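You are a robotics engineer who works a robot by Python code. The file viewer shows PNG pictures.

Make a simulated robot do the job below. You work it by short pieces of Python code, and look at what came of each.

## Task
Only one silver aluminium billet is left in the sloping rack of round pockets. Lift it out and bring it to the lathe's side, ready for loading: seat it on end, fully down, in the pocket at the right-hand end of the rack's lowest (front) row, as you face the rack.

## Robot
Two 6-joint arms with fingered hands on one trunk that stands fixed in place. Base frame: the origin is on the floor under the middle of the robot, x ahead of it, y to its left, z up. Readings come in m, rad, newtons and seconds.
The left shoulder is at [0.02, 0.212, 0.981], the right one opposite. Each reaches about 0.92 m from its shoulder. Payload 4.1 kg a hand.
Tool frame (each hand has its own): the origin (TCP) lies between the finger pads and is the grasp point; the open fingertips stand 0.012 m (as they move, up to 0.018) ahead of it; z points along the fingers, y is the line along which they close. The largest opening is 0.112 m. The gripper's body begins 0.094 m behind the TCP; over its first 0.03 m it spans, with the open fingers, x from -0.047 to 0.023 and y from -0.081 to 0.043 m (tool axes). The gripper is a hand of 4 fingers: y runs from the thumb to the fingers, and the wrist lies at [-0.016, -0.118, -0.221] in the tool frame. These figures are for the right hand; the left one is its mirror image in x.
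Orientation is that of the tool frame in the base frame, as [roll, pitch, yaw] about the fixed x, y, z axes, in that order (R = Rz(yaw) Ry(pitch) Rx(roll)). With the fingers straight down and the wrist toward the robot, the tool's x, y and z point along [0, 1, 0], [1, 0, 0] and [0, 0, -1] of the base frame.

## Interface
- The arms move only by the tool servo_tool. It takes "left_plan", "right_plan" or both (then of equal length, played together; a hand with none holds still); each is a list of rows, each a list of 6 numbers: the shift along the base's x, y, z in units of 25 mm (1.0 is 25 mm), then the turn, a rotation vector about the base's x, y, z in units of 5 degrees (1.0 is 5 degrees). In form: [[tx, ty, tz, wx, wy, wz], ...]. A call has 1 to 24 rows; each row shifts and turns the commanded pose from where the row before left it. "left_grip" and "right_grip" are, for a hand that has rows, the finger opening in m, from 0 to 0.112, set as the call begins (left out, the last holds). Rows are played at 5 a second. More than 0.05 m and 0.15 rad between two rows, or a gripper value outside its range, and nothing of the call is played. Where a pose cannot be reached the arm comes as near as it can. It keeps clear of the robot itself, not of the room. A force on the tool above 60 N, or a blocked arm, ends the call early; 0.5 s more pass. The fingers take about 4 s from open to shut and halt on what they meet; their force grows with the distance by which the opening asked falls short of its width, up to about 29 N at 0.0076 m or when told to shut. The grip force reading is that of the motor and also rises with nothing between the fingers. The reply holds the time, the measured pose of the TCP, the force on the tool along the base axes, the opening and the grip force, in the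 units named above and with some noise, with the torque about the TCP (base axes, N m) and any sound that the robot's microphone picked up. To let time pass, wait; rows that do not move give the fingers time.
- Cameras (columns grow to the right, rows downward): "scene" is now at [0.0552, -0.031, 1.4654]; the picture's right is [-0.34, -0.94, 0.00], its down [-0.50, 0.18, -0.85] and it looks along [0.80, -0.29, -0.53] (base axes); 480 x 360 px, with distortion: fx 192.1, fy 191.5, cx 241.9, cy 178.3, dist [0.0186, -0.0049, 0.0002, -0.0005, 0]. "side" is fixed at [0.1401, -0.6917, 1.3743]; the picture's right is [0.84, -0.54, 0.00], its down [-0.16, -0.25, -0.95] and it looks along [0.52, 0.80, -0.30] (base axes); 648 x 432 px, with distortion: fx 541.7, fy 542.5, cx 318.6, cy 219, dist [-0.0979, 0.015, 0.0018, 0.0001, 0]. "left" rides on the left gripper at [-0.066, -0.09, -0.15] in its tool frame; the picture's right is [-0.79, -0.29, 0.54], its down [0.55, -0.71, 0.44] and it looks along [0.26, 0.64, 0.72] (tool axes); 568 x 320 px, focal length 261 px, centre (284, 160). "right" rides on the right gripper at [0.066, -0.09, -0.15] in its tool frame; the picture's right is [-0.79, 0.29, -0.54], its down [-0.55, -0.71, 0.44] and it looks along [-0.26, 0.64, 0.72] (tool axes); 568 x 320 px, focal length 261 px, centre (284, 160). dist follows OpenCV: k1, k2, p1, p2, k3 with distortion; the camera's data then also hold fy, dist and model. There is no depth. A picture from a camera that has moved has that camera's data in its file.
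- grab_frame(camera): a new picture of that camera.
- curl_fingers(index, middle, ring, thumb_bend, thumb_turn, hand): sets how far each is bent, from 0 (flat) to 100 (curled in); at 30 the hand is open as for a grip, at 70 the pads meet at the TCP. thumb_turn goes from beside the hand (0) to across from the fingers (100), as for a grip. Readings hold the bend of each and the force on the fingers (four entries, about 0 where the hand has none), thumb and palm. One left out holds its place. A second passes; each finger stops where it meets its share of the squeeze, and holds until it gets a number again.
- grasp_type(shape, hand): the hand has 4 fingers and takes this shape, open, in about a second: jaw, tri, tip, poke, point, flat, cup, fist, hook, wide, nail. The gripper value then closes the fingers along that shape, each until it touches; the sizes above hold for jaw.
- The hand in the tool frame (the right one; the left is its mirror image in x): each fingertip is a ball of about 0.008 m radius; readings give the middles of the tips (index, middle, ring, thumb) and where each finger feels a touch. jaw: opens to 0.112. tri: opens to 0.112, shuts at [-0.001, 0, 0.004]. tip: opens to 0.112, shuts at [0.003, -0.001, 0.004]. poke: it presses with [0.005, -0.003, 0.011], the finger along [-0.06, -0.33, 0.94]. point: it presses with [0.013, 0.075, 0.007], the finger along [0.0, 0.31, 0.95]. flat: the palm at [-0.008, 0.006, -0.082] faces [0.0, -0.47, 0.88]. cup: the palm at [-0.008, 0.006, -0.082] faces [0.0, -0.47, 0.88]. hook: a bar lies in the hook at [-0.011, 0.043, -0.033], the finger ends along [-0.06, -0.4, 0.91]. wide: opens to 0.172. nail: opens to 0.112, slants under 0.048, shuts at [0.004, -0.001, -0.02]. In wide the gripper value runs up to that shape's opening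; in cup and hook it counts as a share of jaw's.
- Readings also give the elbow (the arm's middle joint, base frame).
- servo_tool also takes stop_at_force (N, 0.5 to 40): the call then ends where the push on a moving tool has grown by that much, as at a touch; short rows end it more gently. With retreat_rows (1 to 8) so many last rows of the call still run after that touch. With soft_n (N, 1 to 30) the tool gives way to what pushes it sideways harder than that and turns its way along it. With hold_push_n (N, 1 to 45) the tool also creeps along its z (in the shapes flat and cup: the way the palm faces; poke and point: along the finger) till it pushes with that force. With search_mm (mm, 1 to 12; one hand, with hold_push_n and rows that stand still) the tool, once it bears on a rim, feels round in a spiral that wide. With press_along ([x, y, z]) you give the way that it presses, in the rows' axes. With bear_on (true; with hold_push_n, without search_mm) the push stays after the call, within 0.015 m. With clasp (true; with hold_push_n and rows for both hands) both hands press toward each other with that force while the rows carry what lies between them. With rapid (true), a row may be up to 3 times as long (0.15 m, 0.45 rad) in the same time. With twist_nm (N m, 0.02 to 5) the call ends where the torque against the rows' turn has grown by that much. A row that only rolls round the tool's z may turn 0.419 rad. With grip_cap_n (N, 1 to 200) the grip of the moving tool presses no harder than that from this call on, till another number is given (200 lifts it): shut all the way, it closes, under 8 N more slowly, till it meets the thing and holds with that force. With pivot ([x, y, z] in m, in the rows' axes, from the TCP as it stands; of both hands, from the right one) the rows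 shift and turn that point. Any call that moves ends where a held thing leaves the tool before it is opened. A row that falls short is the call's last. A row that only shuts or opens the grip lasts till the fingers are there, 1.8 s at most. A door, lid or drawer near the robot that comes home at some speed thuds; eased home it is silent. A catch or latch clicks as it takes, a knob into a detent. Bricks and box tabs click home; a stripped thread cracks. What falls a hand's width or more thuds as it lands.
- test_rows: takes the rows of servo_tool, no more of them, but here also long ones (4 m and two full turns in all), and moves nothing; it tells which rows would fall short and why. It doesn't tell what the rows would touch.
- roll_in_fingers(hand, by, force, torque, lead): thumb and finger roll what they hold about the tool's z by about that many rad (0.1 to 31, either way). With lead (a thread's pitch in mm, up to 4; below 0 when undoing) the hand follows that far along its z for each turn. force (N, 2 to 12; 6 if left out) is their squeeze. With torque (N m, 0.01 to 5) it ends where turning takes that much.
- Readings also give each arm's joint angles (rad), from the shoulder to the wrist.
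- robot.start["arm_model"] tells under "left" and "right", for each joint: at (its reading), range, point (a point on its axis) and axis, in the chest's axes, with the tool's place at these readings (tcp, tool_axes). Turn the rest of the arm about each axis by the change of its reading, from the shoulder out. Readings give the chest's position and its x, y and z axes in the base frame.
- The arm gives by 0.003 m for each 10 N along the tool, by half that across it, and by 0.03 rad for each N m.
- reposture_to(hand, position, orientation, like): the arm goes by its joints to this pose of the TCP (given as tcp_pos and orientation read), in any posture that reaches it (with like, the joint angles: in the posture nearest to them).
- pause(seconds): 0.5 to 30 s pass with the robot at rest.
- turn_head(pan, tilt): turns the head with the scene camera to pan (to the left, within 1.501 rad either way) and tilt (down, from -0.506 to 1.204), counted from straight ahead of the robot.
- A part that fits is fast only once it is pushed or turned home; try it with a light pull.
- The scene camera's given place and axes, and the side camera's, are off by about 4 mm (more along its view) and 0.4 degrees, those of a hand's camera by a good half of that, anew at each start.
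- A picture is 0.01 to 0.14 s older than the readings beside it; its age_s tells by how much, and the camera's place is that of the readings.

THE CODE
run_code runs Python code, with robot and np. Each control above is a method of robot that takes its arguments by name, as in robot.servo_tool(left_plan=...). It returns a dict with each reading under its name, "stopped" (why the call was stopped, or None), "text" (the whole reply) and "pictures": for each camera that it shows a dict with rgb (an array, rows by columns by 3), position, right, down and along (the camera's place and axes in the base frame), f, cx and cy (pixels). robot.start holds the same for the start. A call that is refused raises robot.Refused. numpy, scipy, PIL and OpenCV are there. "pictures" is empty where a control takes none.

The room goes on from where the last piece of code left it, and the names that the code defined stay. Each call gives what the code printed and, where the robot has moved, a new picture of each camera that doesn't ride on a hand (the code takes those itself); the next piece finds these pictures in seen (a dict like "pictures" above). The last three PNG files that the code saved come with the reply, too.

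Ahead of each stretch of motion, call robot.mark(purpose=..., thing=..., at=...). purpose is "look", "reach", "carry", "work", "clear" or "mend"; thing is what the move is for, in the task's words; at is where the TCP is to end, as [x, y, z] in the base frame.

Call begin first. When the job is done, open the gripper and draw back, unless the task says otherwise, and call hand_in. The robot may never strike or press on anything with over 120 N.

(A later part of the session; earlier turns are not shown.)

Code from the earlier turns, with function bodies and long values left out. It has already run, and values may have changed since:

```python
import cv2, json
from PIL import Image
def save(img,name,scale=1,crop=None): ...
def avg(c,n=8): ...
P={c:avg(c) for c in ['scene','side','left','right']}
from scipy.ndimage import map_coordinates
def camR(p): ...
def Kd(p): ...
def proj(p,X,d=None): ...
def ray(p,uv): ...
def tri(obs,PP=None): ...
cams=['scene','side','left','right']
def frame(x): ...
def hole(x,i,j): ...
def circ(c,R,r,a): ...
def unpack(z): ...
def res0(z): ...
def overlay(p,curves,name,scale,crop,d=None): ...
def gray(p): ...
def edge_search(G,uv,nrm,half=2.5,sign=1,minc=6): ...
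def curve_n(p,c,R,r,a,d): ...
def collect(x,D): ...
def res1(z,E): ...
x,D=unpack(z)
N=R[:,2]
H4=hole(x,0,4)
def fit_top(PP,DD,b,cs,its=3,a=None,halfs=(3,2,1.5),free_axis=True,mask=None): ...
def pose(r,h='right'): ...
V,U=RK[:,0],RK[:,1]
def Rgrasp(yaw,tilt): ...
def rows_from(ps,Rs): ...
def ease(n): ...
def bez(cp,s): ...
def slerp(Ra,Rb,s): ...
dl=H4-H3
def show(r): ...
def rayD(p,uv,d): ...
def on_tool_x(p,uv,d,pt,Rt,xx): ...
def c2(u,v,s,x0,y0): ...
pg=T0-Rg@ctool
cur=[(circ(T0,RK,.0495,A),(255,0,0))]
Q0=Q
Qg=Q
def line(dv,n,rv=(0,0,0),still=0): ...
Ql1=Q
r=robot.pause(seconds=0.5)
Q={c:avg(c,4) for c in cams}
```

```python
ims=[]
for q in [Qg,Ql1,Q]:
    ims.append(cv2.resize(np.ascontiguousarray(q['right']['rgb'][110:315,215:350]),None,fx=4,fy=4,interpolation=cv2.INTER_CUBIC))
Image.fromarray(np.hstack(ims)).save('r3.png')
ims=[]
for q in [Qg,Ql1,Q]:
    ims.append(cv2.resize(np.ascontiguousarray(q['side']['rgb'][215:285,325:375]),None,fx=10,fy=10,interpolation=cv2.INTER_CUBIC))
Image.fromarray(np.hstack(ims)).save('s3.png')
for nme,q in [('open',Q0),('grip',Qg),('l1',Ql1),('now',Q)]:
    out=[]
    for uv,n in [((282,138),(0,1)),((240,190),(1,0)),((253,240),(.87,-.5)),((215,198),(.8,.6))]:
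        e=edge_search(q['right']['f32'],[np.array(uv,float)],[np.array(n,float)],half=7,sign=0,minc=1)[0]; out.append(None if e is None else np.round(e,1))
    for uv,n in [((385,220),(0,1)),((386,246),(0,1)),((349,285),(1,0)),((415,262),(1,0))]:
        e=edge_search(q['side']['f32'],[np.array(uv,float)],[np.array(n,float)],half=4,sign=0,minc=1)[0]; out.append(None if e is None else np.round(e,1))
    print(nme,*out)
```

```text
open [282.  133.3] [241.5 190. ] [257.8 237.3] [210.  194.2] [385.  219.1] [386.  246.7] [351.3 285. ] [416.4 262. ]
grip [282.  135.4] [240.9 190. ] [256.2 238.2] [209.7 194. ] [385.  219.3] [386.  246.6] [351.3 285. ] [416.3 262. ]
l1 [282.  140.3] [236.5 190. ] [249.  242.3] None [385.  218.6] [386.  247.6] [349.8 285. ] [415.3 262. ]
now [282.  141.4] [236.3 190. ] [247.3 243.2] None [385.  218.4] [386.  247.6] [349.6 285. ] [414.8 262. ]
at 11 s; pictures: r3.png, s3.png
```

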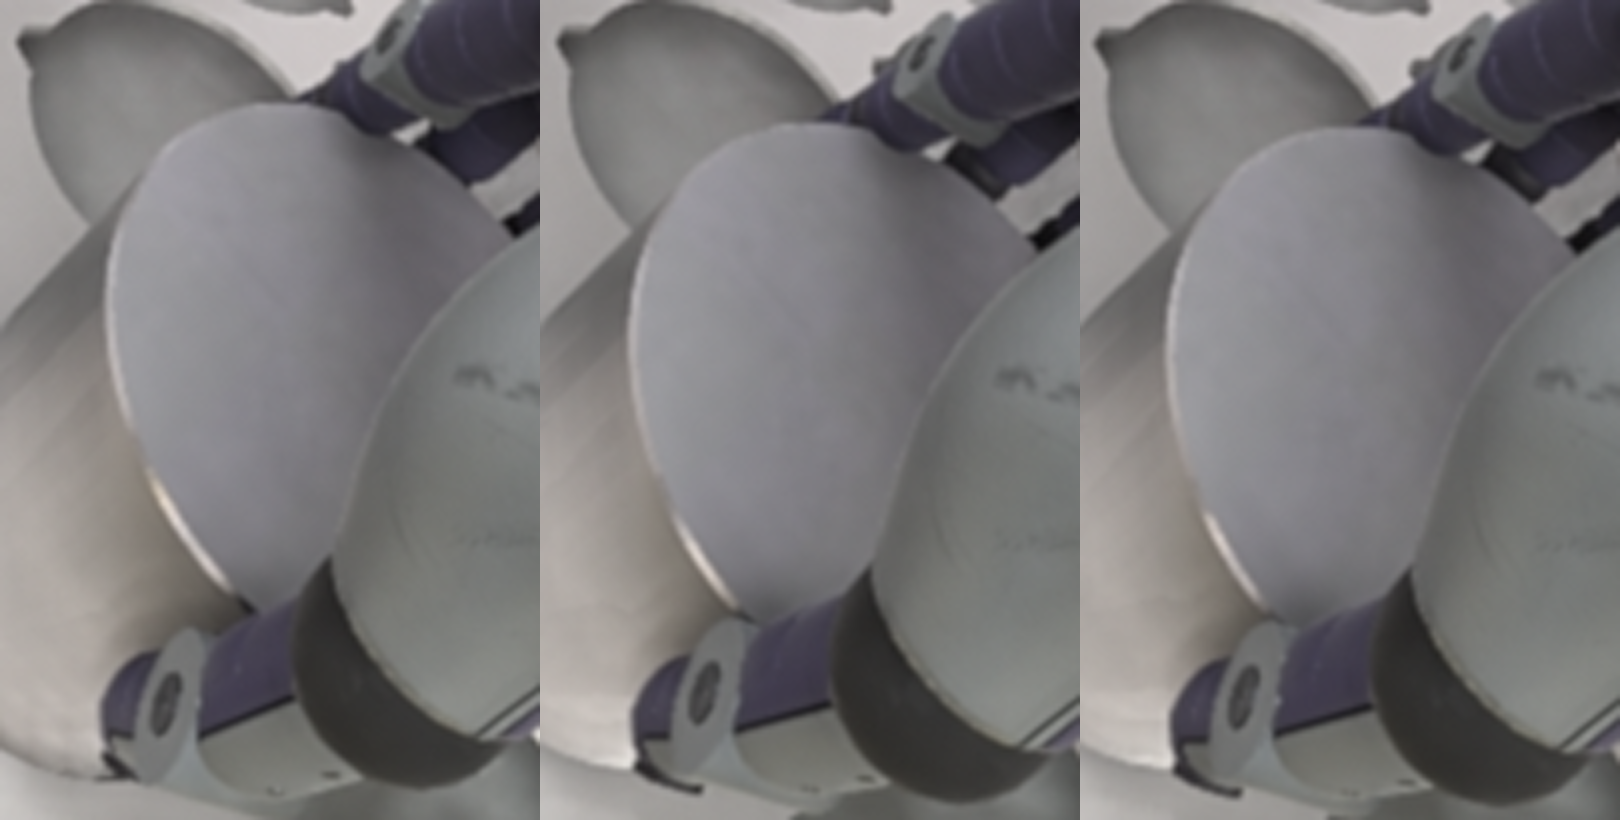

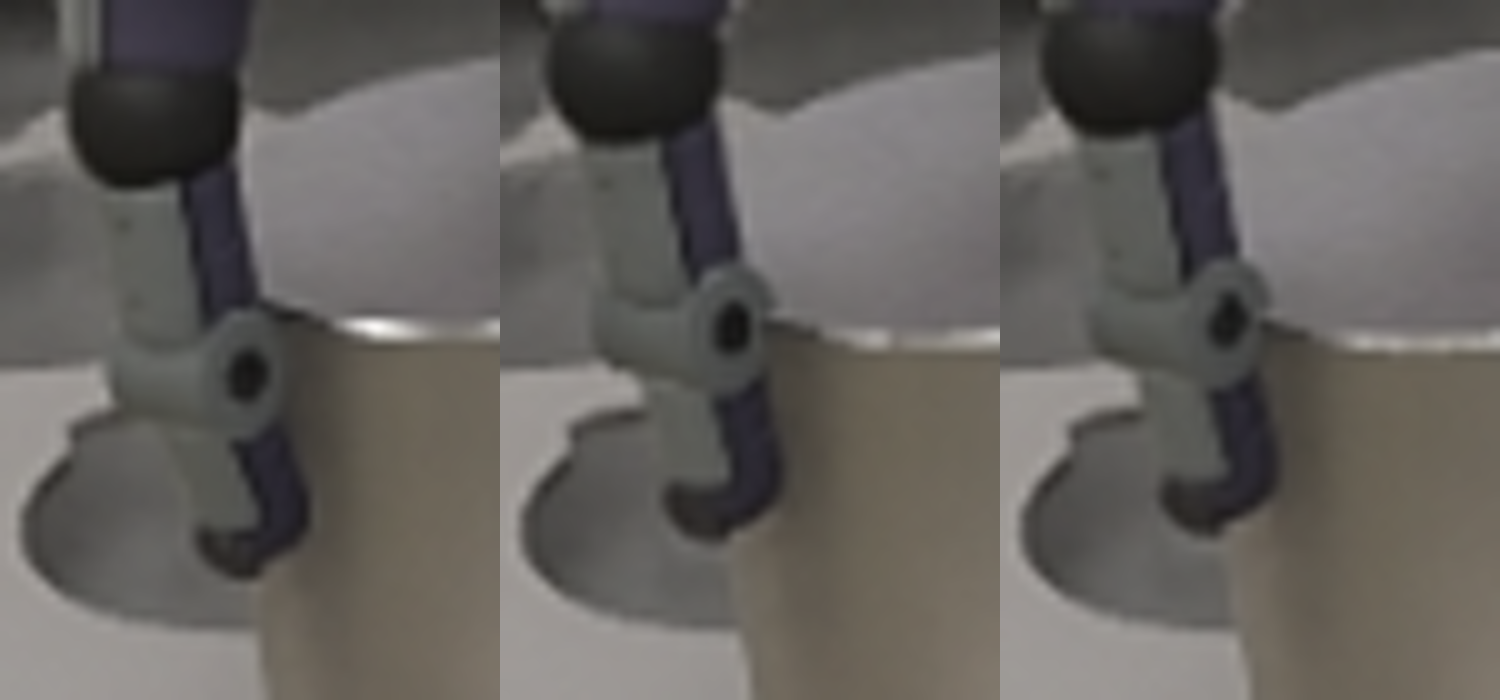

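```python
r_l2=r; Ql2=Q
r=robot.pause(seconds=1.0); show(r)
Q={c:avg(c,4) for c in cams}
def edges(q):
    out=[]
    for uv,n in [((282,140),(0,1)),((238,190),(1,0)),((250,242),(.87,-.5))]:
        e=edge_search(q['right']['f32'],[np.array(uv,float)],[np.array(n,float)],half=9,sign=0,minc=1)[0]; out.append(None if e is None else np.round(e,1))
    for uv,n in [((385,220),(0,1)),((386,246),(0,1)),((349,285),(1,0)),((415,262),(1,0))]:
        e=edge_search(q['side']['f32'],[np.array(uv,float)],[np.array(n,float)],half=4,sign=0,minc=1)[0]; out.append(None if e is None else np.round(e,1))
    print(*out)
edges(Ql2);edges(Q)
```

```text
t 12.1 stopped None
  right_tcp_pos [0.6079, -0.1096, 1.0969]
  right_orientation [2.939, 0.065, 1.648]
  right_ft_force [4.2, -0.6, -19.7]
  right_mean force [3.64, 0.13, -20.16]
  right_ft_torque [0.05, 0.03, -0.03]
  right_finger_gap 0.0916
  right_grasp_force 29.2
  right_shape wide
  right_bend [30.0, 34.0, 38.0, 45.0, 98.0]
  right_finger forces [22.0, 9.4, 2.4, 0.0, 33.4, 0.0]
  right_fingertips [[0.0119, 0.0647, 0.0034], [-0.0111, 0.0595, 0.0047], [-0.0331, 0.0532, 0.0008], [0.0005, -0.0499, 0.0028]]
  right_touch [[0.0095, 0.0514, -0.0182], [-0.0103, 0.0543, 0.0058], [-0.0305, 0.0483, 0.0011], [0.0, -0.045, 0.0027]]
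  right_joint angles [-0.466, 0.398, 0.0, 1.723, -1.159, 0.613, 1.058]
  right_elbow [0.1824, -0.25, 1.3176]
  tcp in rack frame from grasp pose [-0.0011 -0.0015  0.0087] rot err (tool axes, deg) [ 0.9531 -0.2536  0.0077]
[282.  141.4] [236.3 190. ] [247.5 243.4] [385.  218.4] [386.  247.6] [349.6 285. ] [414.8 262. ]
[282.  141.6] [235.9 190. ] [246.7 243.9] [385.  218.3] [386.  247.6] [349.6 285. ] [414.7 262. ]
at 12 s; pictures: scene, side
```

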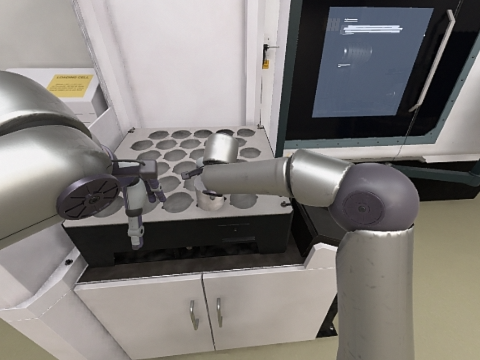

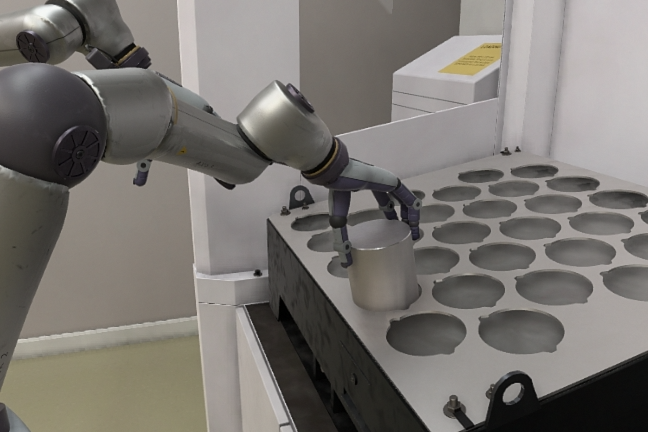

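```python
pc,Rc=pose(r)
robot.mark(purpose='mend',thing='silver aluminium billet',at=[float(v) for v in pc])
r=robot.servo_tool(right_plan=line(-N*.014,4)); show(r)
r=robot.curl_fingers(index=22,middle=70,ring=70,thumb_bend=70,hand='right'); show(r)
Q={c:avg(c,4) for c in cams}; edges(Q)
overlay(Q['right'],cur,'right.png',2,(0,0,568,320),D['right'])
overlay(Q['side'],cur,'side.png',7,(290,140,470,320),D['side'])
```

```text
t 13.1 stopped None
  right_tcp_pos [0.6084, -0.1084, 1.0957]
  right_orientation [2.938, 0.062, 1.648]
  right_ft_force [5.4, 3.5, 3.2]
  right_ft_torque [-0.09, 0.57, -0.07]
  right_finger_gap 0.0915
  right_grasp_force 29.0
  right_shape wide
  right_bend [29.0, 33.0, 38.0, 45.0, 98.0]
  right_finger forces [26.4, 10.2, 2.8, 0.0, 34.0, 0.1]
  right_fingertips [[0.0122, 0.0655, 0.0033], [-0.0111, 0.0595, 0.0047], [-0.0331, 0.0532, 0.0008], [0.0005, -0.0499, 0.0028]]
  right_touch [[0.0112, 0.0527, -0.0178], [-0.0097, 0.0533, 0.0044], [-0.0303, 0.0482, -0.0003], [0.001, -0.0448, 0.0034]]
  right_joint angles [-0.463, 0.401, 0.0, 1.724, -1.162, 0.606, 1.063]
  right_elbow [0.1813, -0.2522, 1.3183]
  tcp in rack frame from grasp pose [-0.0011 -0.0002  0.0075] rot err (tool axes, deg) [ 0.8957 -0.0855  0.0436]
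t 13.9 stopped None
  right_tcp_pos [0.6085, -0.1092, 1.0945]
  right_orientation [2.94, 0.057, 1.653]
  right_ft_force [3.8, 2.1, 2.2]
  right_mean force [3.97, 2.53, 3.15]
  right_ft_torque [0.04, 0.57, 0.01]
  right_finger_gap 0.1129
  right_grasp_force 18.8
  right_shape fingers
  right_bend [22.0, 33.0, 38.0, 47.0, 98.0]
  right_finger forces [0.0, 11.4, 9.8, 0.1, 16.8, 0.1]
  right_fingertips [[0.0125, 0.0763, -0.0032], [-0.0112, 0.0592, 0.005], [-0.0334, 0.053, 0.0], [0.0024, -0.0501, 0.0032]]
  right_touch [None, [-0.0093, 0.0552, 0.0041], [-0.0311, 0.0481, -0.0002], [0.001, -0.0438, 0.0038]]
  right_joint angles [-0.461, 0.401, 0.0, 1.721, -1.154, 0.602, 1.052]
  right_elbow [0.179, -0.2516, 1.3167]
  tcp in rack frame from grasp pose [-0.001  -0.001   0.0062] rot err (tool axes, deg) [ 0.9933  0.2544 -0.1761]
[282.  139.6] [235.4 190. ] [248.7 242.8] [385.  219.5] [386.  245.5] [349.8 285. ] [415.4 262. ]
at 14 s; pictures: scene, side, right.png, side.png
```

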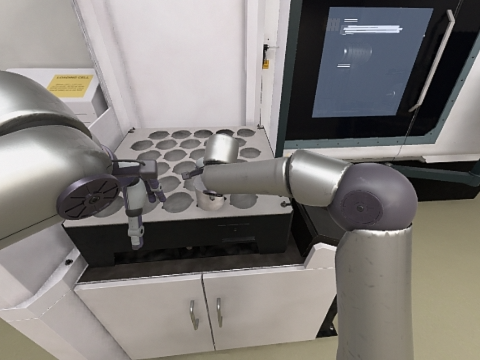

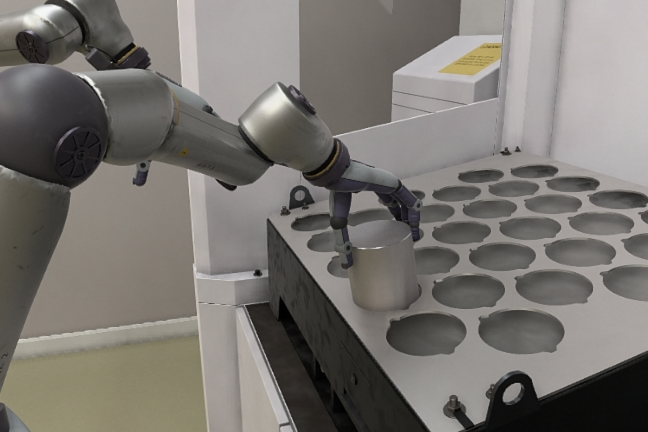

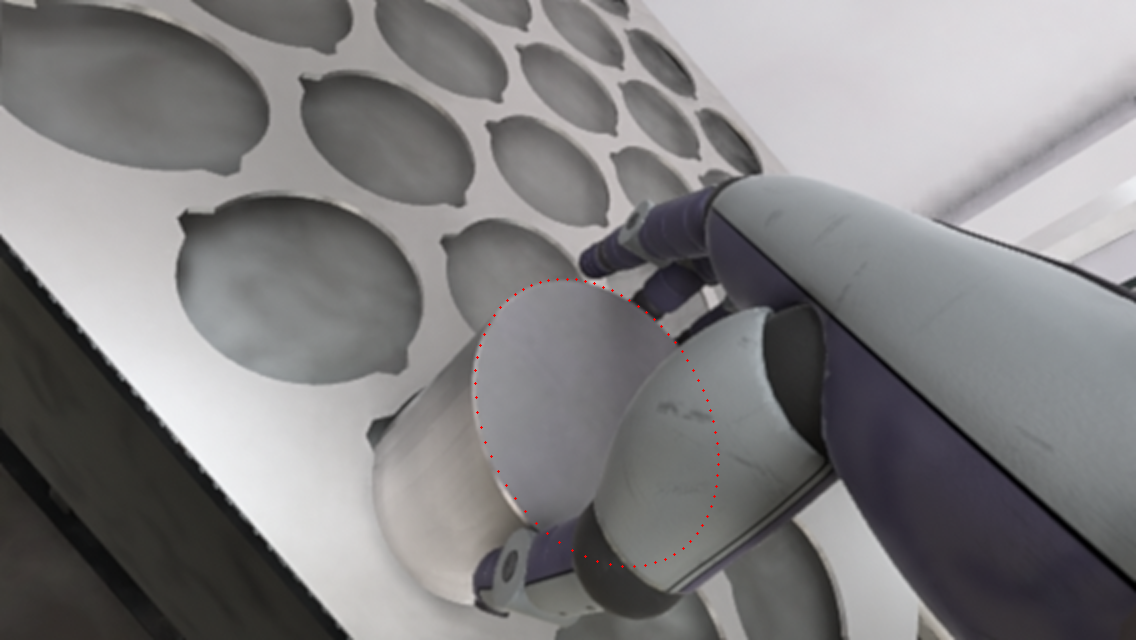

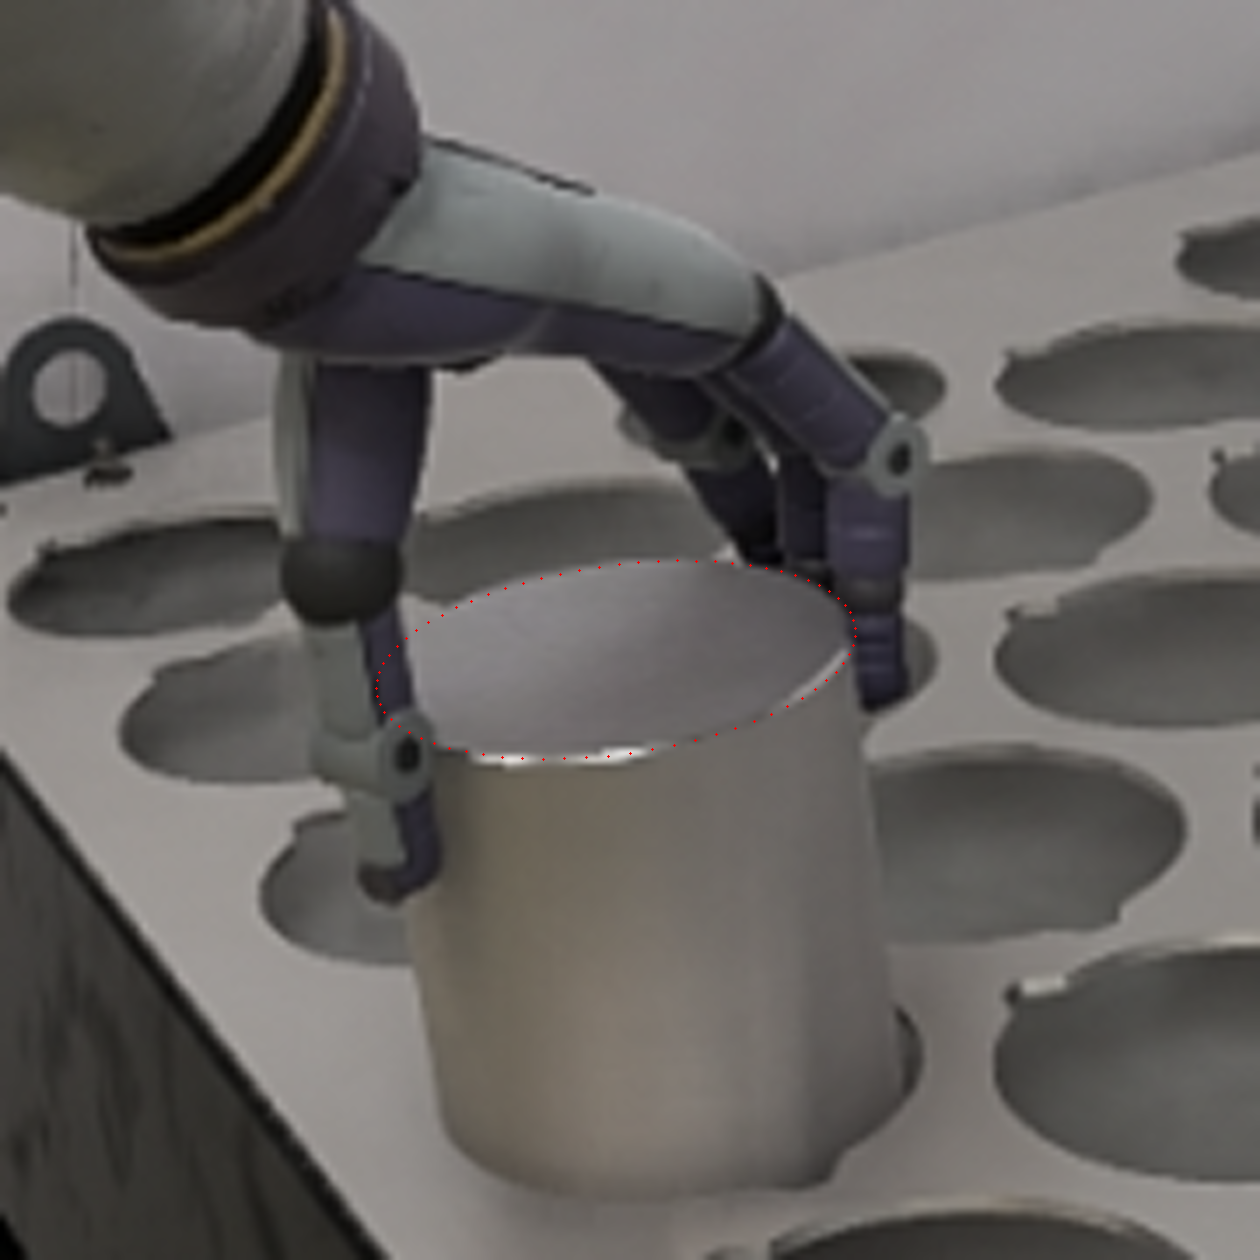

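```python
r=robot.curl_fingers(middle=70,ring=70,thumb_bend=70,hand='right'); show(r); print(r['text'][-600:])
Q={c:avg(c,4) for c in cams}; edges(Q)
overlay(Q['side'],cur,'side.png',7,(290,140,470,320),D['side'])
```

```text
t 14.8 stopped None
  right_tcp_pos [0.6083, -0.1096, 1.0944]
  right_orientation [2.94, 0.057, 1.657]
  right_ft_force [4.0, 0.3, 2.9]
  right_mean force [3.38, 0.01, 2.65]
  right_ft_torque [0.01, 0.64, 0.15]
  right_finger_gap 0.1108
  right_grasp_force 20.9
  right_shape fingers
  right_bend [22.0, 33.0, 38.0, 47.0, 97.0]
  right_finger forces [0.0, 11.8, 11.3, 0.0, 19.8, 0.0]
  right_fingertips [[0.0126, 0.0756, -0.002], [-0.0112, 0.0592, 0.005], [-0.0334, 0.053, 0.0], [0.0021, -0.0498, 0.0037]]
  right_touch [None, [-0.0095, 0.0547, 0.0039], [-0.0304, 0.049, -0.0003], [0.001, -0.0436, 0.0031]]
  right_joint angles [-0.459, 0.4, 0.0, 1.723, -1.15, 0.599, 1.047]
  right_elbow [0.179, -0.2516, 1.3167]
  tcp in rack frame from grasp pose [-0.0011 -0.0014  0.0062] rot err (tool axes, deg) [ 0.9798  0.3022 -0.3999]
sp_force: 20.9
right_shape: fingers
right_bend: [22.0, 33.0, 38.0, 47.0, 97.0]
right_finger forces: [0.0, 11.8, 11.3, 0.0, 19.8, 0.0]
right_fingertips: [[0.0126, 0.0756, -0.002], [-0.0112, 0.0592, 0.005], [-0.0334, 0.053, 0.0], [0.0021, -0.0498, 0.0037]]
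right_touch: [-, [-0.0095, 0.0547, 0.0039], [-0.0304, 0.049, -0.0003], [0.001, -0.0436, 0.0031]]
right_joint angles: [-0.459, 0.4, 0.0, 1.723, -1.15, 0.599, 1.047]
right_elbow: [0.179, -0.2516, 1.3167]
chest position: [0.0013, 0.0002, 0.9802]
chest axes: [[1.0, 0.0, -0.0001], [0.0, 1.0, 0.0], [0.0001, 0.0, 1.0]]
head pan, tilt: [-0.349, 0.559]
[282.  139.4] [235.4 190. ] [249.5 242.3] [385.  219.5] [386.  245.6] [350.2 285. ] [415.4 262. ]
at 15 s; pictures: scene, side, side.png
```

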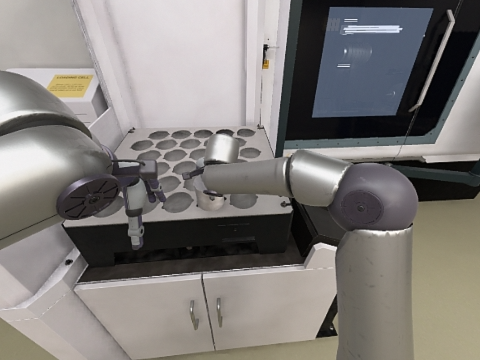

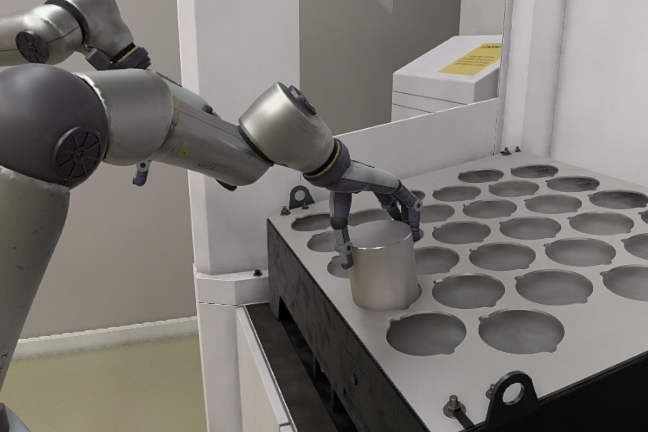

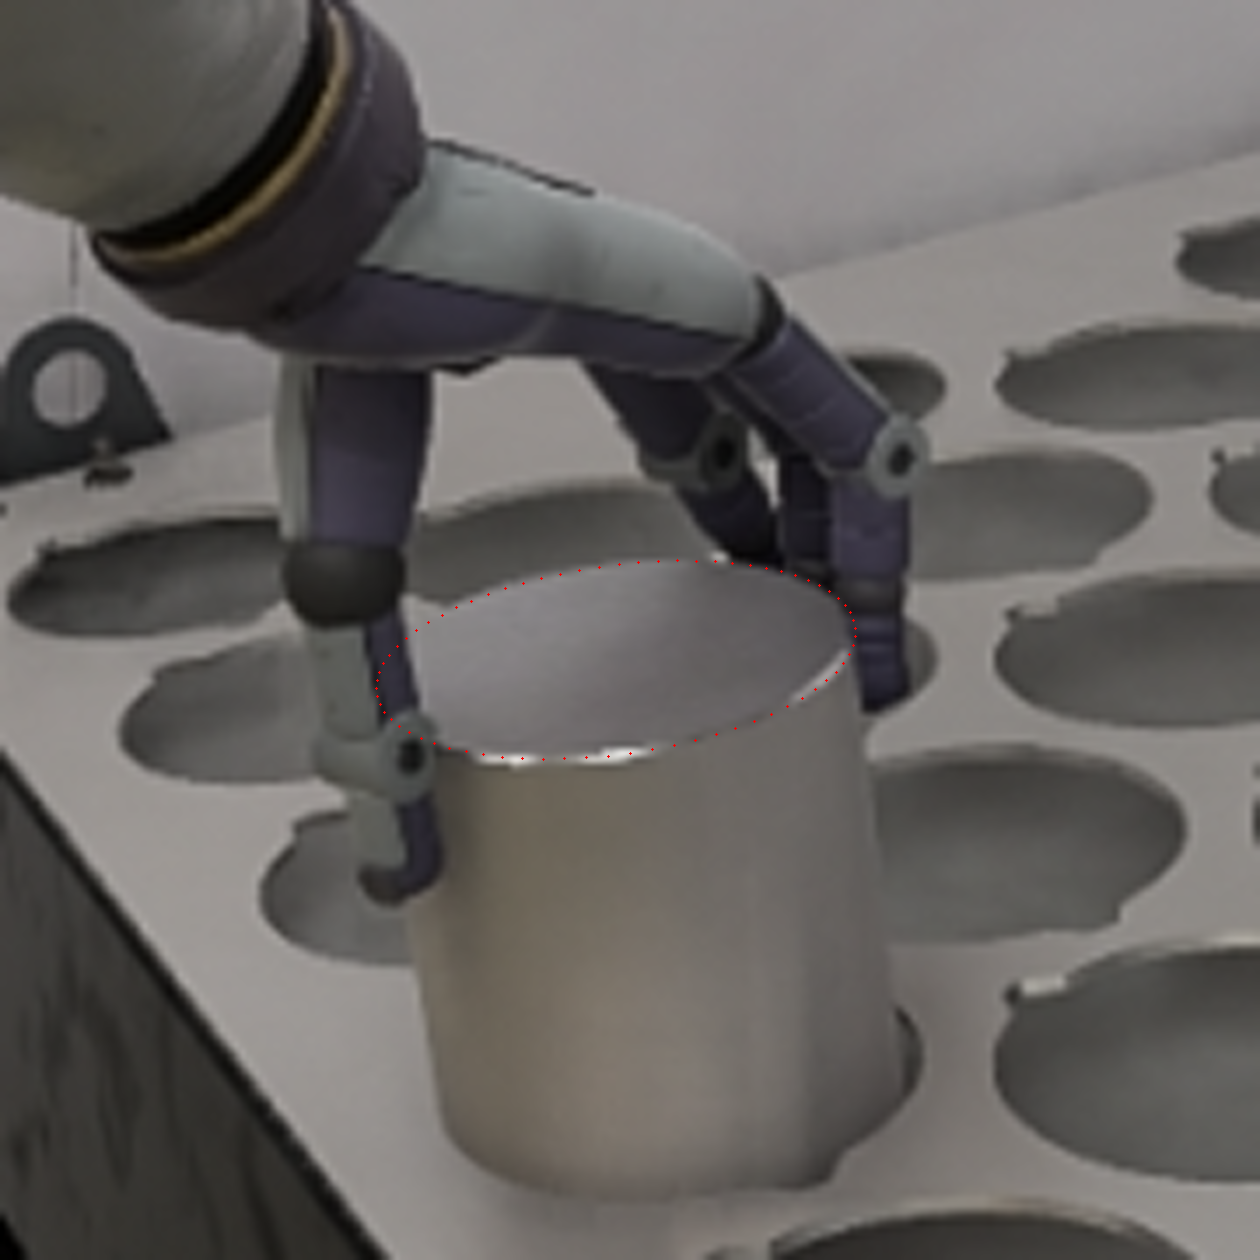

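```python
from scipy.ndimage import gaussian_filter
def floor_patch(p,d,h,depth,res=.001):
    g=np.arange(-.08,.12,res); a,b_=np.meshgrid(g,g-.02,indexing='ij')
    X=h+a[...,None]*V+b_[...,None]*U-depth*N; Xf=X.reshape(-1,3)
    uv=proj(p,Xf,d); I=map_coordinates(gray(p),[uv[:,1],uv[:,0]],order=1,cval=np.nan).reshape(a.shape)
    c=np.array(p['position']); m=np.isfinite(I)
    for t in (0,.004):
        s=((h-t*N-c)@N)/((Xf-c)@N); Y=c+(Xf-c)*s[:,None]; m&=(np.linalg.norm(Y-(h-t*N),axis=1)<.046).reshape(a.shape)
    I=np.nan_to_num(I); w=m.astype(float)
    f=lambda s: gaussian_filter(I*w,s)/(gaussian_filter(w,s)+1e-9)
    # take out a smooth quartic shading
    B=np.stack([a**i*b_**j for i in range(5) for j in range(5-i)],-1)
    if m.sum()<50: return I*0,m
    co=np.linalg.lstsq(B[m],I[m],rcond=None)[0]; I=I/(B@co+1e-9)-1; I[~m]=0
    return (f(1.2)-f(7))*m,m
def sweep(pa,da,pb,db,h):
    out=[]
    for dep in np.arange(.006,.07,.002):
        Ia,ma=floor_patch(pa,da,h,dep);Ib,mb=floor_patch(pb,db,h,dep);m=ma&mb
        out.append(np.corrcoef(Ia[m],Ib[m])[0,1] if m.sum()>500 else 0)
    out=np.array(out);k=out.argmax();print('best depth',round(.006+.002*k,3),np.round(out,2))
sweep(P['left'],D['left'],P['right'],D['right'],H4)
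sweep(P['side'],D['side'],P['right'],D['right'],H4)
sweep(Q0['right'],D['right'],P['right'],D['right'],hole(x,0,2))
```

```text
best depth 0.02 [0.67 0.72 0.77 0.81 0.85 0.87 0.89 0.89 0.87 0.85 0.81 0.77 0.72 0.65 0.59 0.53 0.47 0.42 0.36 0.32 0.28 0.24 0.21 0.18 0.17 0.16 0.16 0.15 0.15 0.16 0.17
 0.18]
best depth 0.018 [-0.    0.06  0.12  0.23  0.39  0.56  0.66  0.64  0.47  0.24  0.04 -0.09 -0.17 -0.18 -0.19 -0.22 -0.26 -0.27 -0.24 -0.17 -0.1  -0.03  0.05  0.13  0.2   0.28
  0.27  0.14 -0.13  0.    0.    0.  ]
best depth 0.026 [0.76 0.78 0.79 0.81 0.82 0.83 0.83 0.84 0.84 0.84 0.84 0.84 0.83 0.83 0.83 0.82 0.81 0.8  0.79 0.78 0.77 0.76 0.74 0.73 0.72 0.71 0.69 0.67 0.66 0.64 0.63
 0.61]
at 15 s; pictures: none, as the robot has not moved
```

```python
r=robot.servo_tool(right_plan=[[0]*6],right_grip=0.0); show(r)
Q={c:avg(c,4) for c in cams}; edges(Q)
overlay(Q['side'],cur,'side.png',7,(290,140,470,320),D['side'])
```

```text
t 15.5 stopped None
  right_tcp_pos [0.6098, -0.109, 1.096]
  right_orientation [2.929, 0.058, 1.651]
  right_ft_force [0.6, 3.0, 0.2]
  right_mean force [2.98, 1.11, 2.58]
  right_ft_torque [-0.04, 0.15, -0.06]
  right_finger_gap 0.0941
  right_grasp_force 29.4
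  right_shape wide
  right_bend [28.0, 32.0, 36.0, 44.0, 98.0]
  right_finger forces [9.6, 2.3, 0.0, 0.0, 11.4, 0.1]
  right_fingertips [[0.0119, 0.0662, 0.0018], [-0.0112, 0.0606, 0.0033], [-0.0338, 0.056, -0.0006], [0.0013, -0.0508, 0.0031]]
  right_touch [[0.0093, 0.0533, -0.0161], [-0.0102, 0.0542, 0.0046], None, [0.0013, -0.0449, 0.0037]]
  right_joint angles [-0.457, 0.398, 0.0, 1.735, -1.189, 0.593, 1.087]
  right_elbow [0.1773, -0.252, 1.3163]
  tcp in rack frame from grasp pose [ 0.0004 -0.0005  0.0075] rot err (tool axes, deg) [ 0.3698  0.1749 -0.0753]
[282.  141.2] [235.6 190. ] [249.  242.6] [385.  219.5] [386.  245.5] [350.2 285. ] [415.4 262. ]
at 15 s; pictures: scene, side, side.png
```

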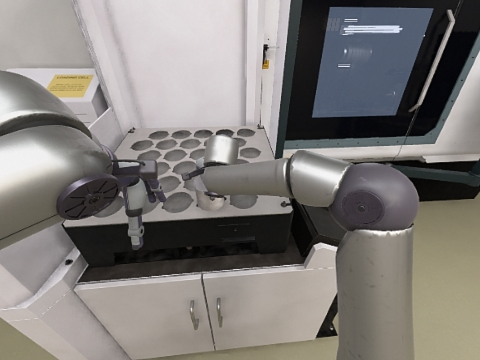

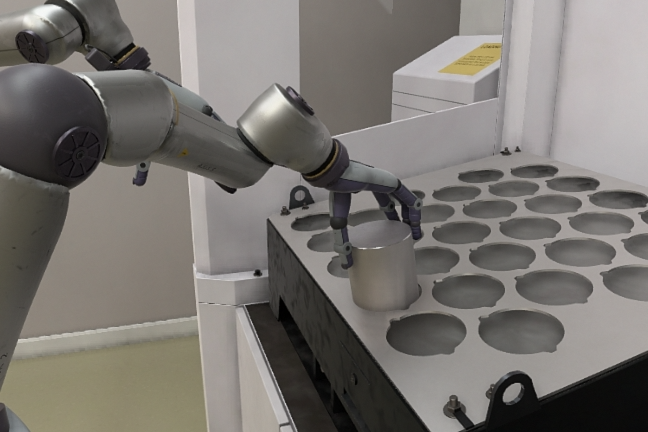

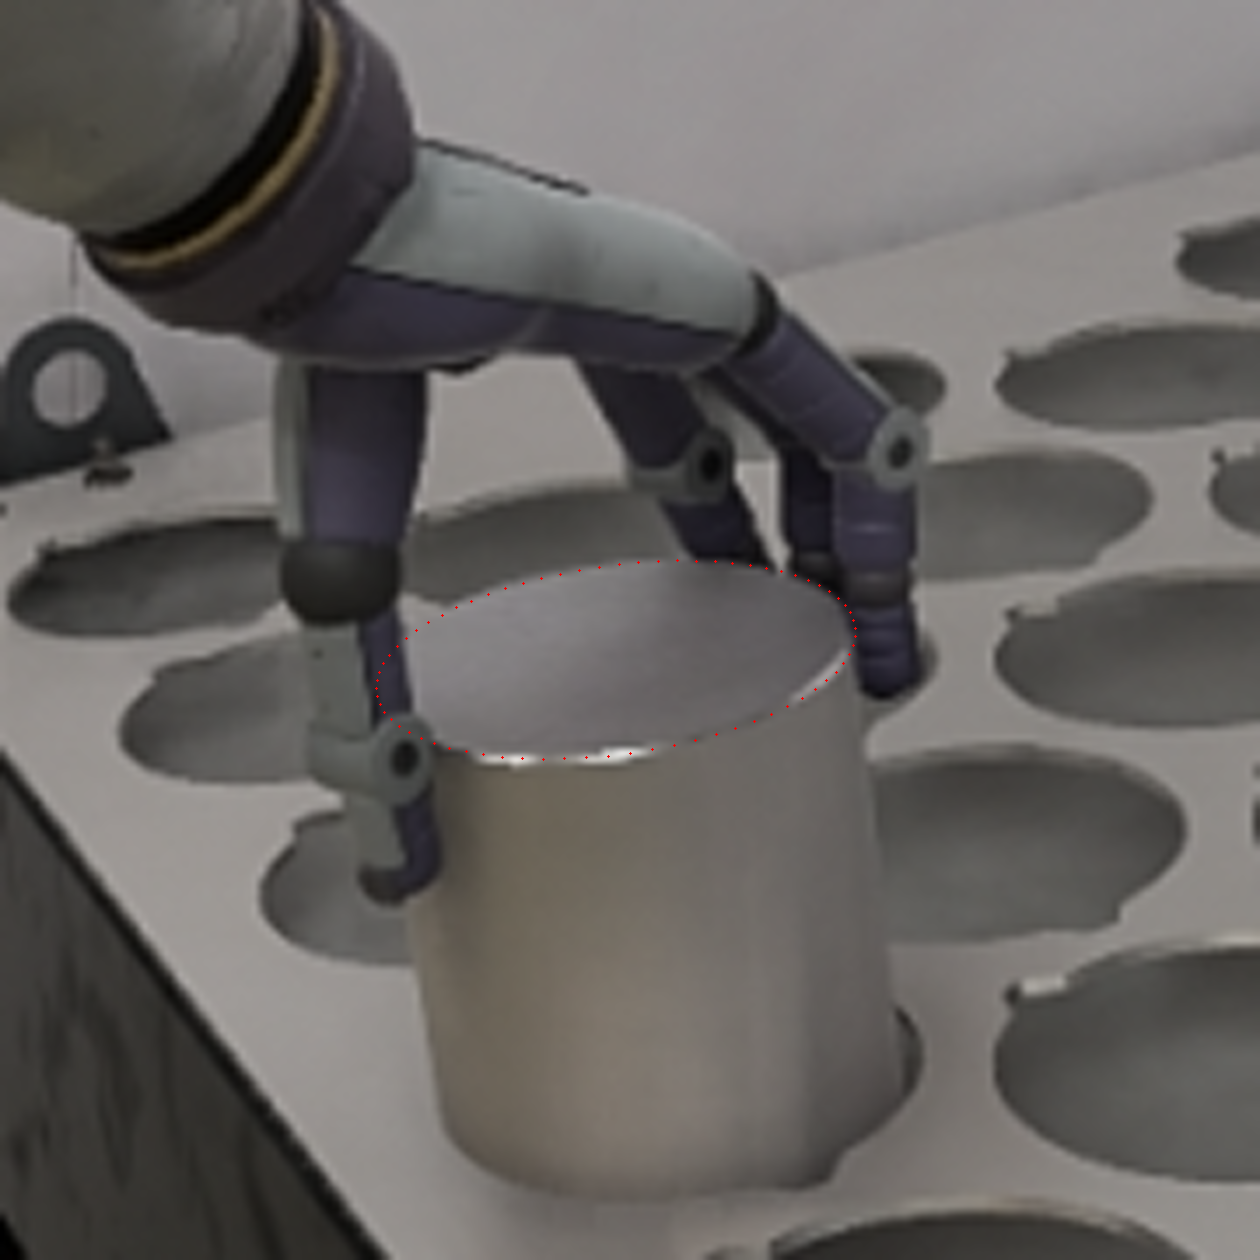

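```python
def brief(r,h='right'): print(r['t'],r['stopped'],'ff',r[h+'_finger forces'],'bend',r[h+'_bend'],'F',r.get(h+'_mean force',r[h+'_ft_force']),'T',r[h+'_ft_torque'],'gap',r[h+'_finger_gap'])
for i in range(3):
    r=robot.pause(seconds=0.5); brief(r)
show(r)
```

```text
16.0 None ff [25.0, 8.3, 2.0, 0.0, 31.5, 0.1] bend [28.0, 33.0, 37.0, 44.0, 98.0] F [0.07, 2.63, 0.42] T [-0.02, 0.24, 0.03] gap 0.0924
16.5 None ff [25.5, 8.6, 2.0, 0.0, 33.5, 0.1] bend [28.0, 33.0, 37.0, 51.0, 98.0] F [1.72, 2.92, 1.69] T [-0.01, 0.22, 0.05] gap 0.0788
17.0 None ff [25.3, 8.6, 1.3, 0.0, 33.3, 0.0] bend [28.0, 33.0, 37.0, 51.0, 98.0] F [1.13, 2.84, 1.83] T [-0.03, 0.18, -0.06] gap 0.0791
t 17.0 stopped None
  right_tcp_pos [0.6094, -0.109, 1.0961]
  right_orientation [2.925, 0.06, 1.65]
  right_ft_force [0.8, 2.3, 1.6]
  right_mean force [1.13, 2.84, 1.83]
  right_ft_torque [-0.03, 0.18, -0.06]
  right_finger_gap 0.0791
  right_grasp_force 29.5
  right_shape wide
  right_bend [28.0, 33.0, 37.0, 51.0, 98.0]
  right_finger forces [25.3, 8.6, 1.3, 0.0, 33.3, 0.0]
  right_fingertips [[0.0117, 0.0655, 0.0026], [-0.0117, 0.0595, 0.0057], [-0.0334, 0.054, 0.001], [0.0026, -0.0503, 0.0028]]
  right_touch [[0.0101, 0.0528, -0.0168], [-0.0104, 0.0549, 0.0042], [-0.03, 0.0488, 0.0004], [0.001, -0.0448, 0.0037]]
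  right_joint angles [-0.457, 0.396, 0.0, 1.74, -1.194, 0.59, 1.091]
  right_elbow [0.1787, -0.2501, 1.3178]
  tcp in rack frame from grasp pose [ 0.     -0.0006  0.0077] rot err (tool axes, deg) [ 0.1439  0.0508 -0.0438]
at 17 s; pictures: scene, side
```

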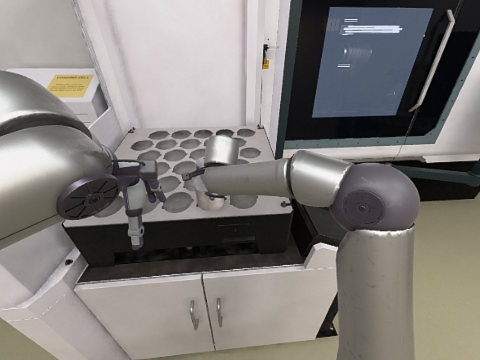

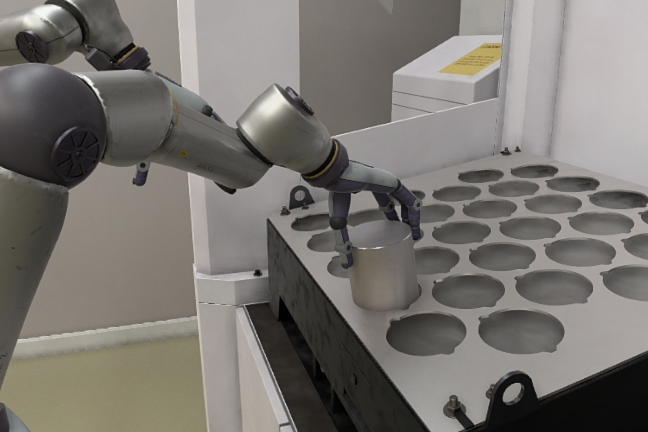

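```python
Q={c:avg(c,6) for c in cams}
pc,Rc=pose(r)
def tl(pts): return pc+(Rc@np.array(pts,float).T).T
cur2=[(tl([[0,-.05,zz] for zz in np.arange(-.1,.011,.005)]),(255,0,0)),(tl([[0,-.06,zz] for zz in np.arange(-.1,.011,.005)]),(0,255,0))]
overlay(Q['side'],cur2,'side.png',12,(315,185,375,280),D['side'])
overlay(Q['right'],cur2,'right.png',6,(220,140,420,320),D['right'])
overlay(Q['left'],cur2,'left.png',12,(300,10,390,100),D['left'])
```

```text
at 17 s; pictures: side.png, right.png, left.png
```

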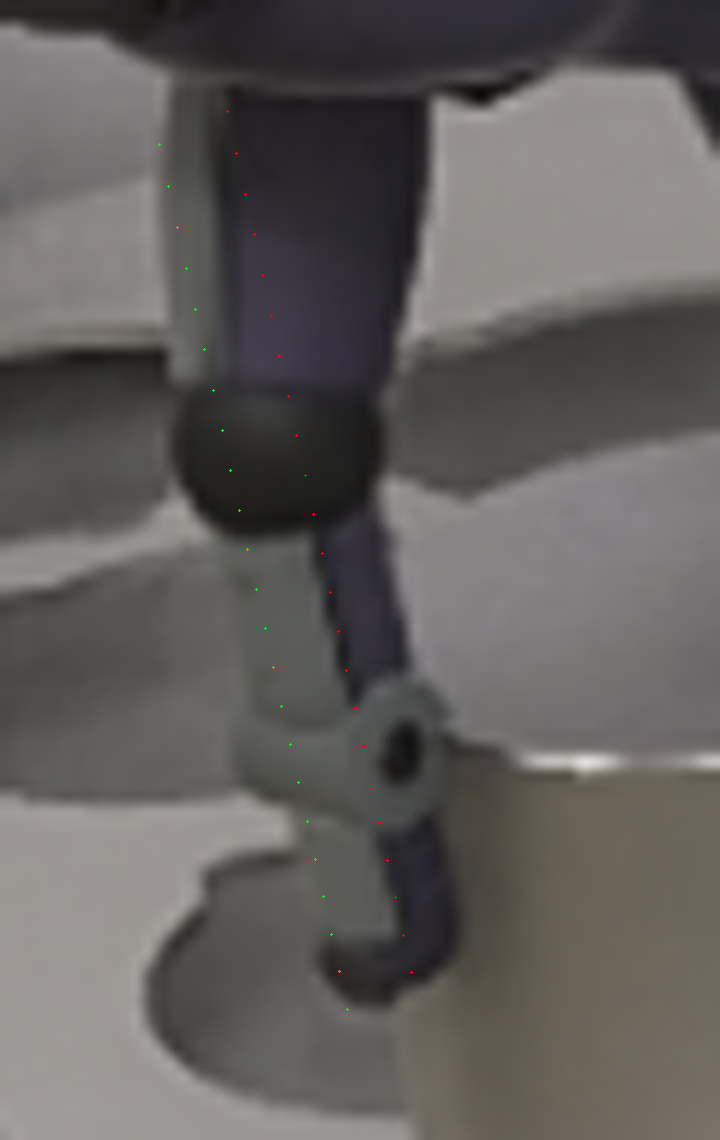

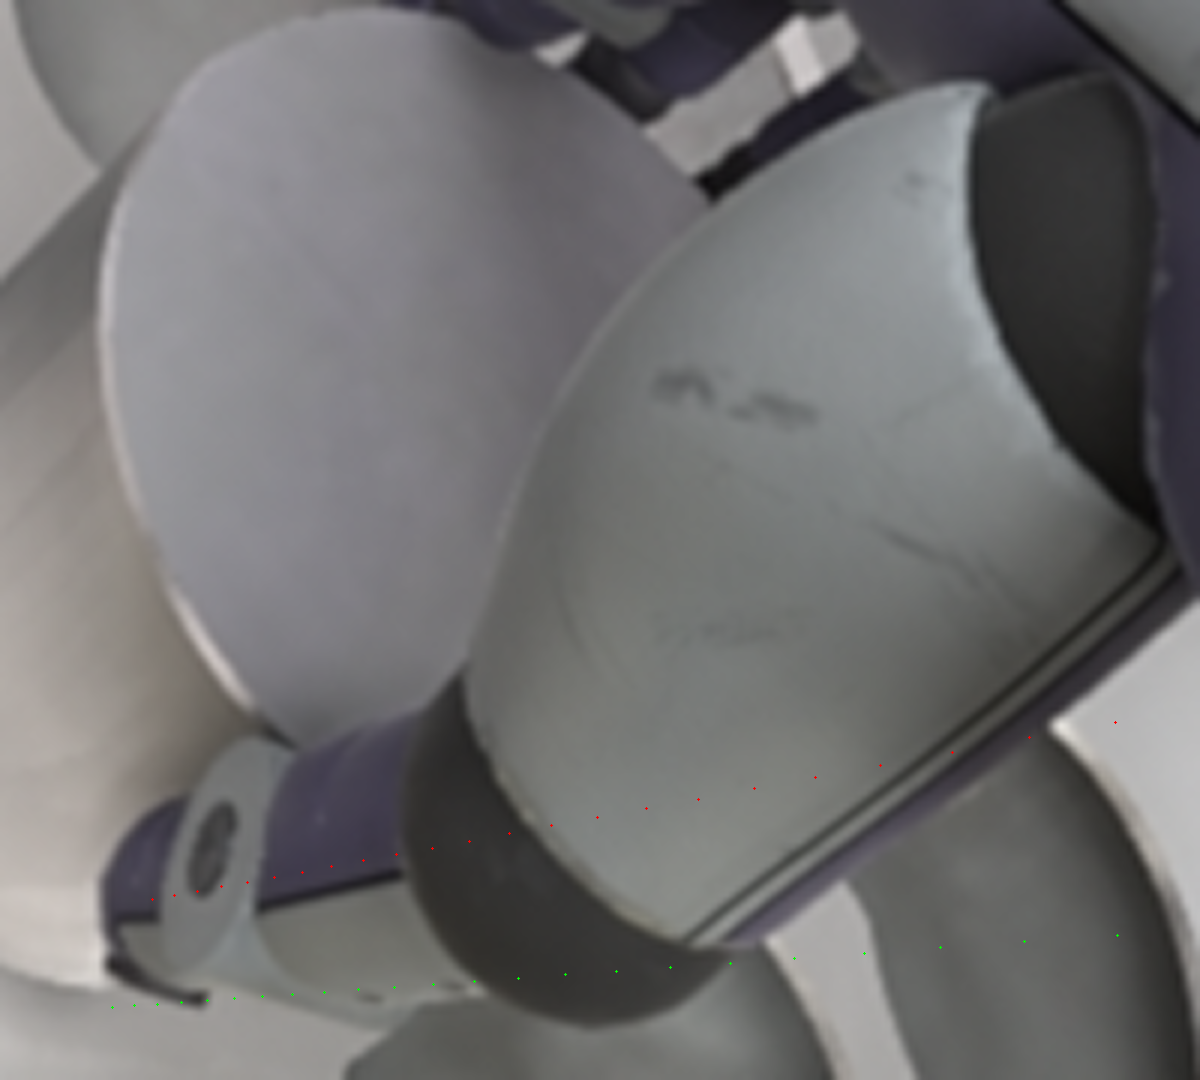

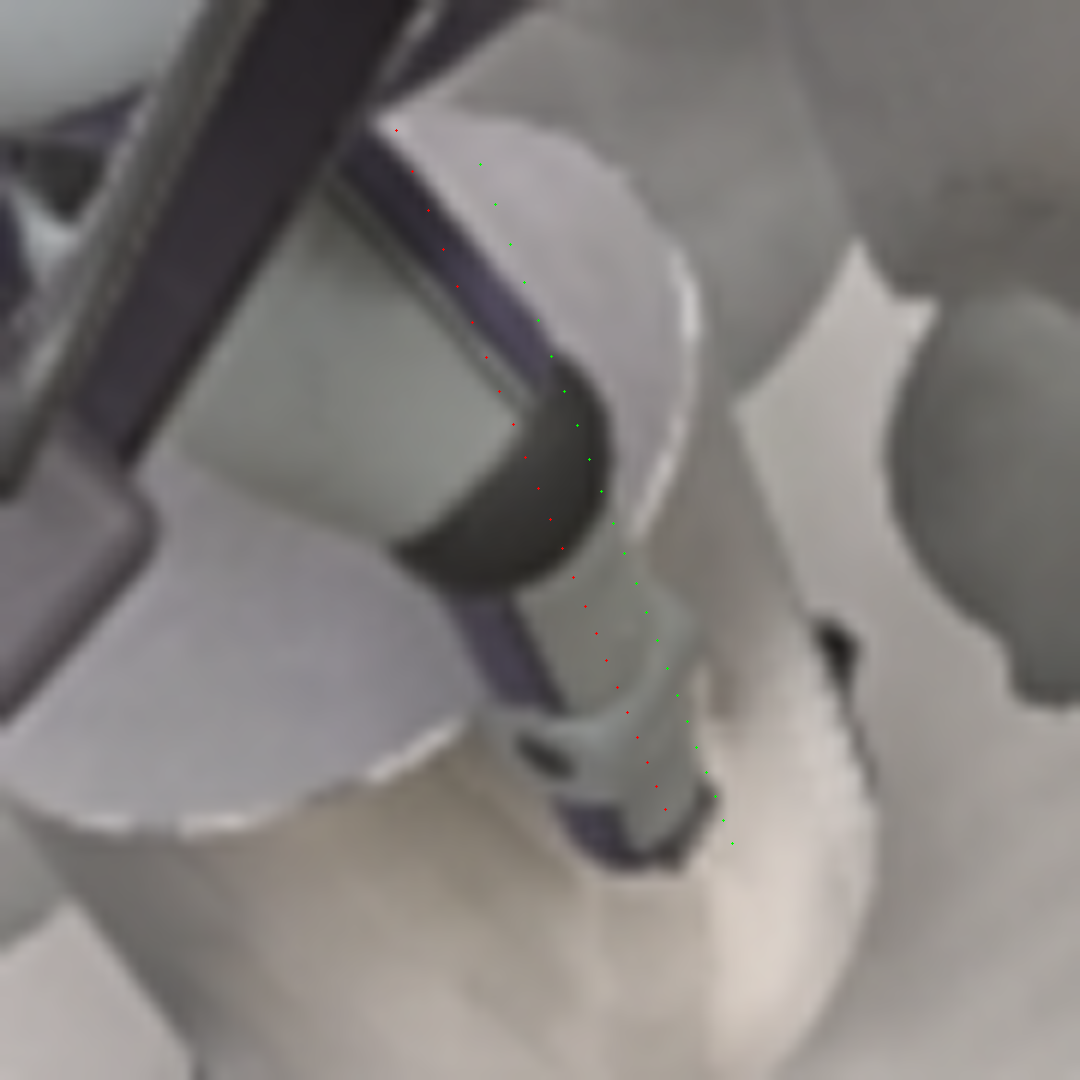

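```python
r=robot.curl_fingers(middle=70,ring=70,hand='right'); show(r)
r=robot.pause(seconds=0.5); brief(r)
```

```text
t 17.8 stopped None
  right_tcp_pos [0.6098, -0.1093, 1.0963]
  right_orientation [2.925, 0.065, 1.655]
  right_ft_force [3.1, 1.9, 0.8]
  right_mean force [2.15, 2.13, 1.26]
  right_ft_torque [-0.04, 0.19, 0.14]
  right_finger_gap 0.1006
  right_grasp_force 38.5
  right_shape fingers
  right_bend [28.0, 33.0, 38.0, 51.0, 98.0]
  right_finger forces [22.9, 9.3, 8.6, 0.1, 36.5, 0.1]
  right_fingertips [[0.0122, 0.0652, 0.0027], [-0.0112, 0.0601, 0.0048], [-0.0332, 0.0521, 0.0008], [0.0026, -0.0503, 0.0028]]
  right_touch [[0.0107, 0.0534, -0.0162], [-0.0107, 0.0543, 0.0041], [-0.0301, 0.0484, 0.0014], [0.002, -0.0441, 0.0039]]
  right_joint angles [-0.457, 0.396, 0.0, 1.738, -1.192, 0.588, 1.084]
  right_elbow [0.1787, -0.2501, 1.3178]
  tcp in rack frame from grasp pose [ 0.0005 -0.0007  0.0078] rot err (tool axes, deg) [ 0.1258 -0.1671 -0.3849]
18.3 None ff [22.9, 9.3, 8.7, 0.0, 36.6, 0.1] bend [28.0, 33.0, 38.0, 51.0, 98.0] F [2.59, 2.14, 1.26] T [-0.04, 0.2, 0.16] gap 0.1006
at 18 s; pictures: scene, side
```

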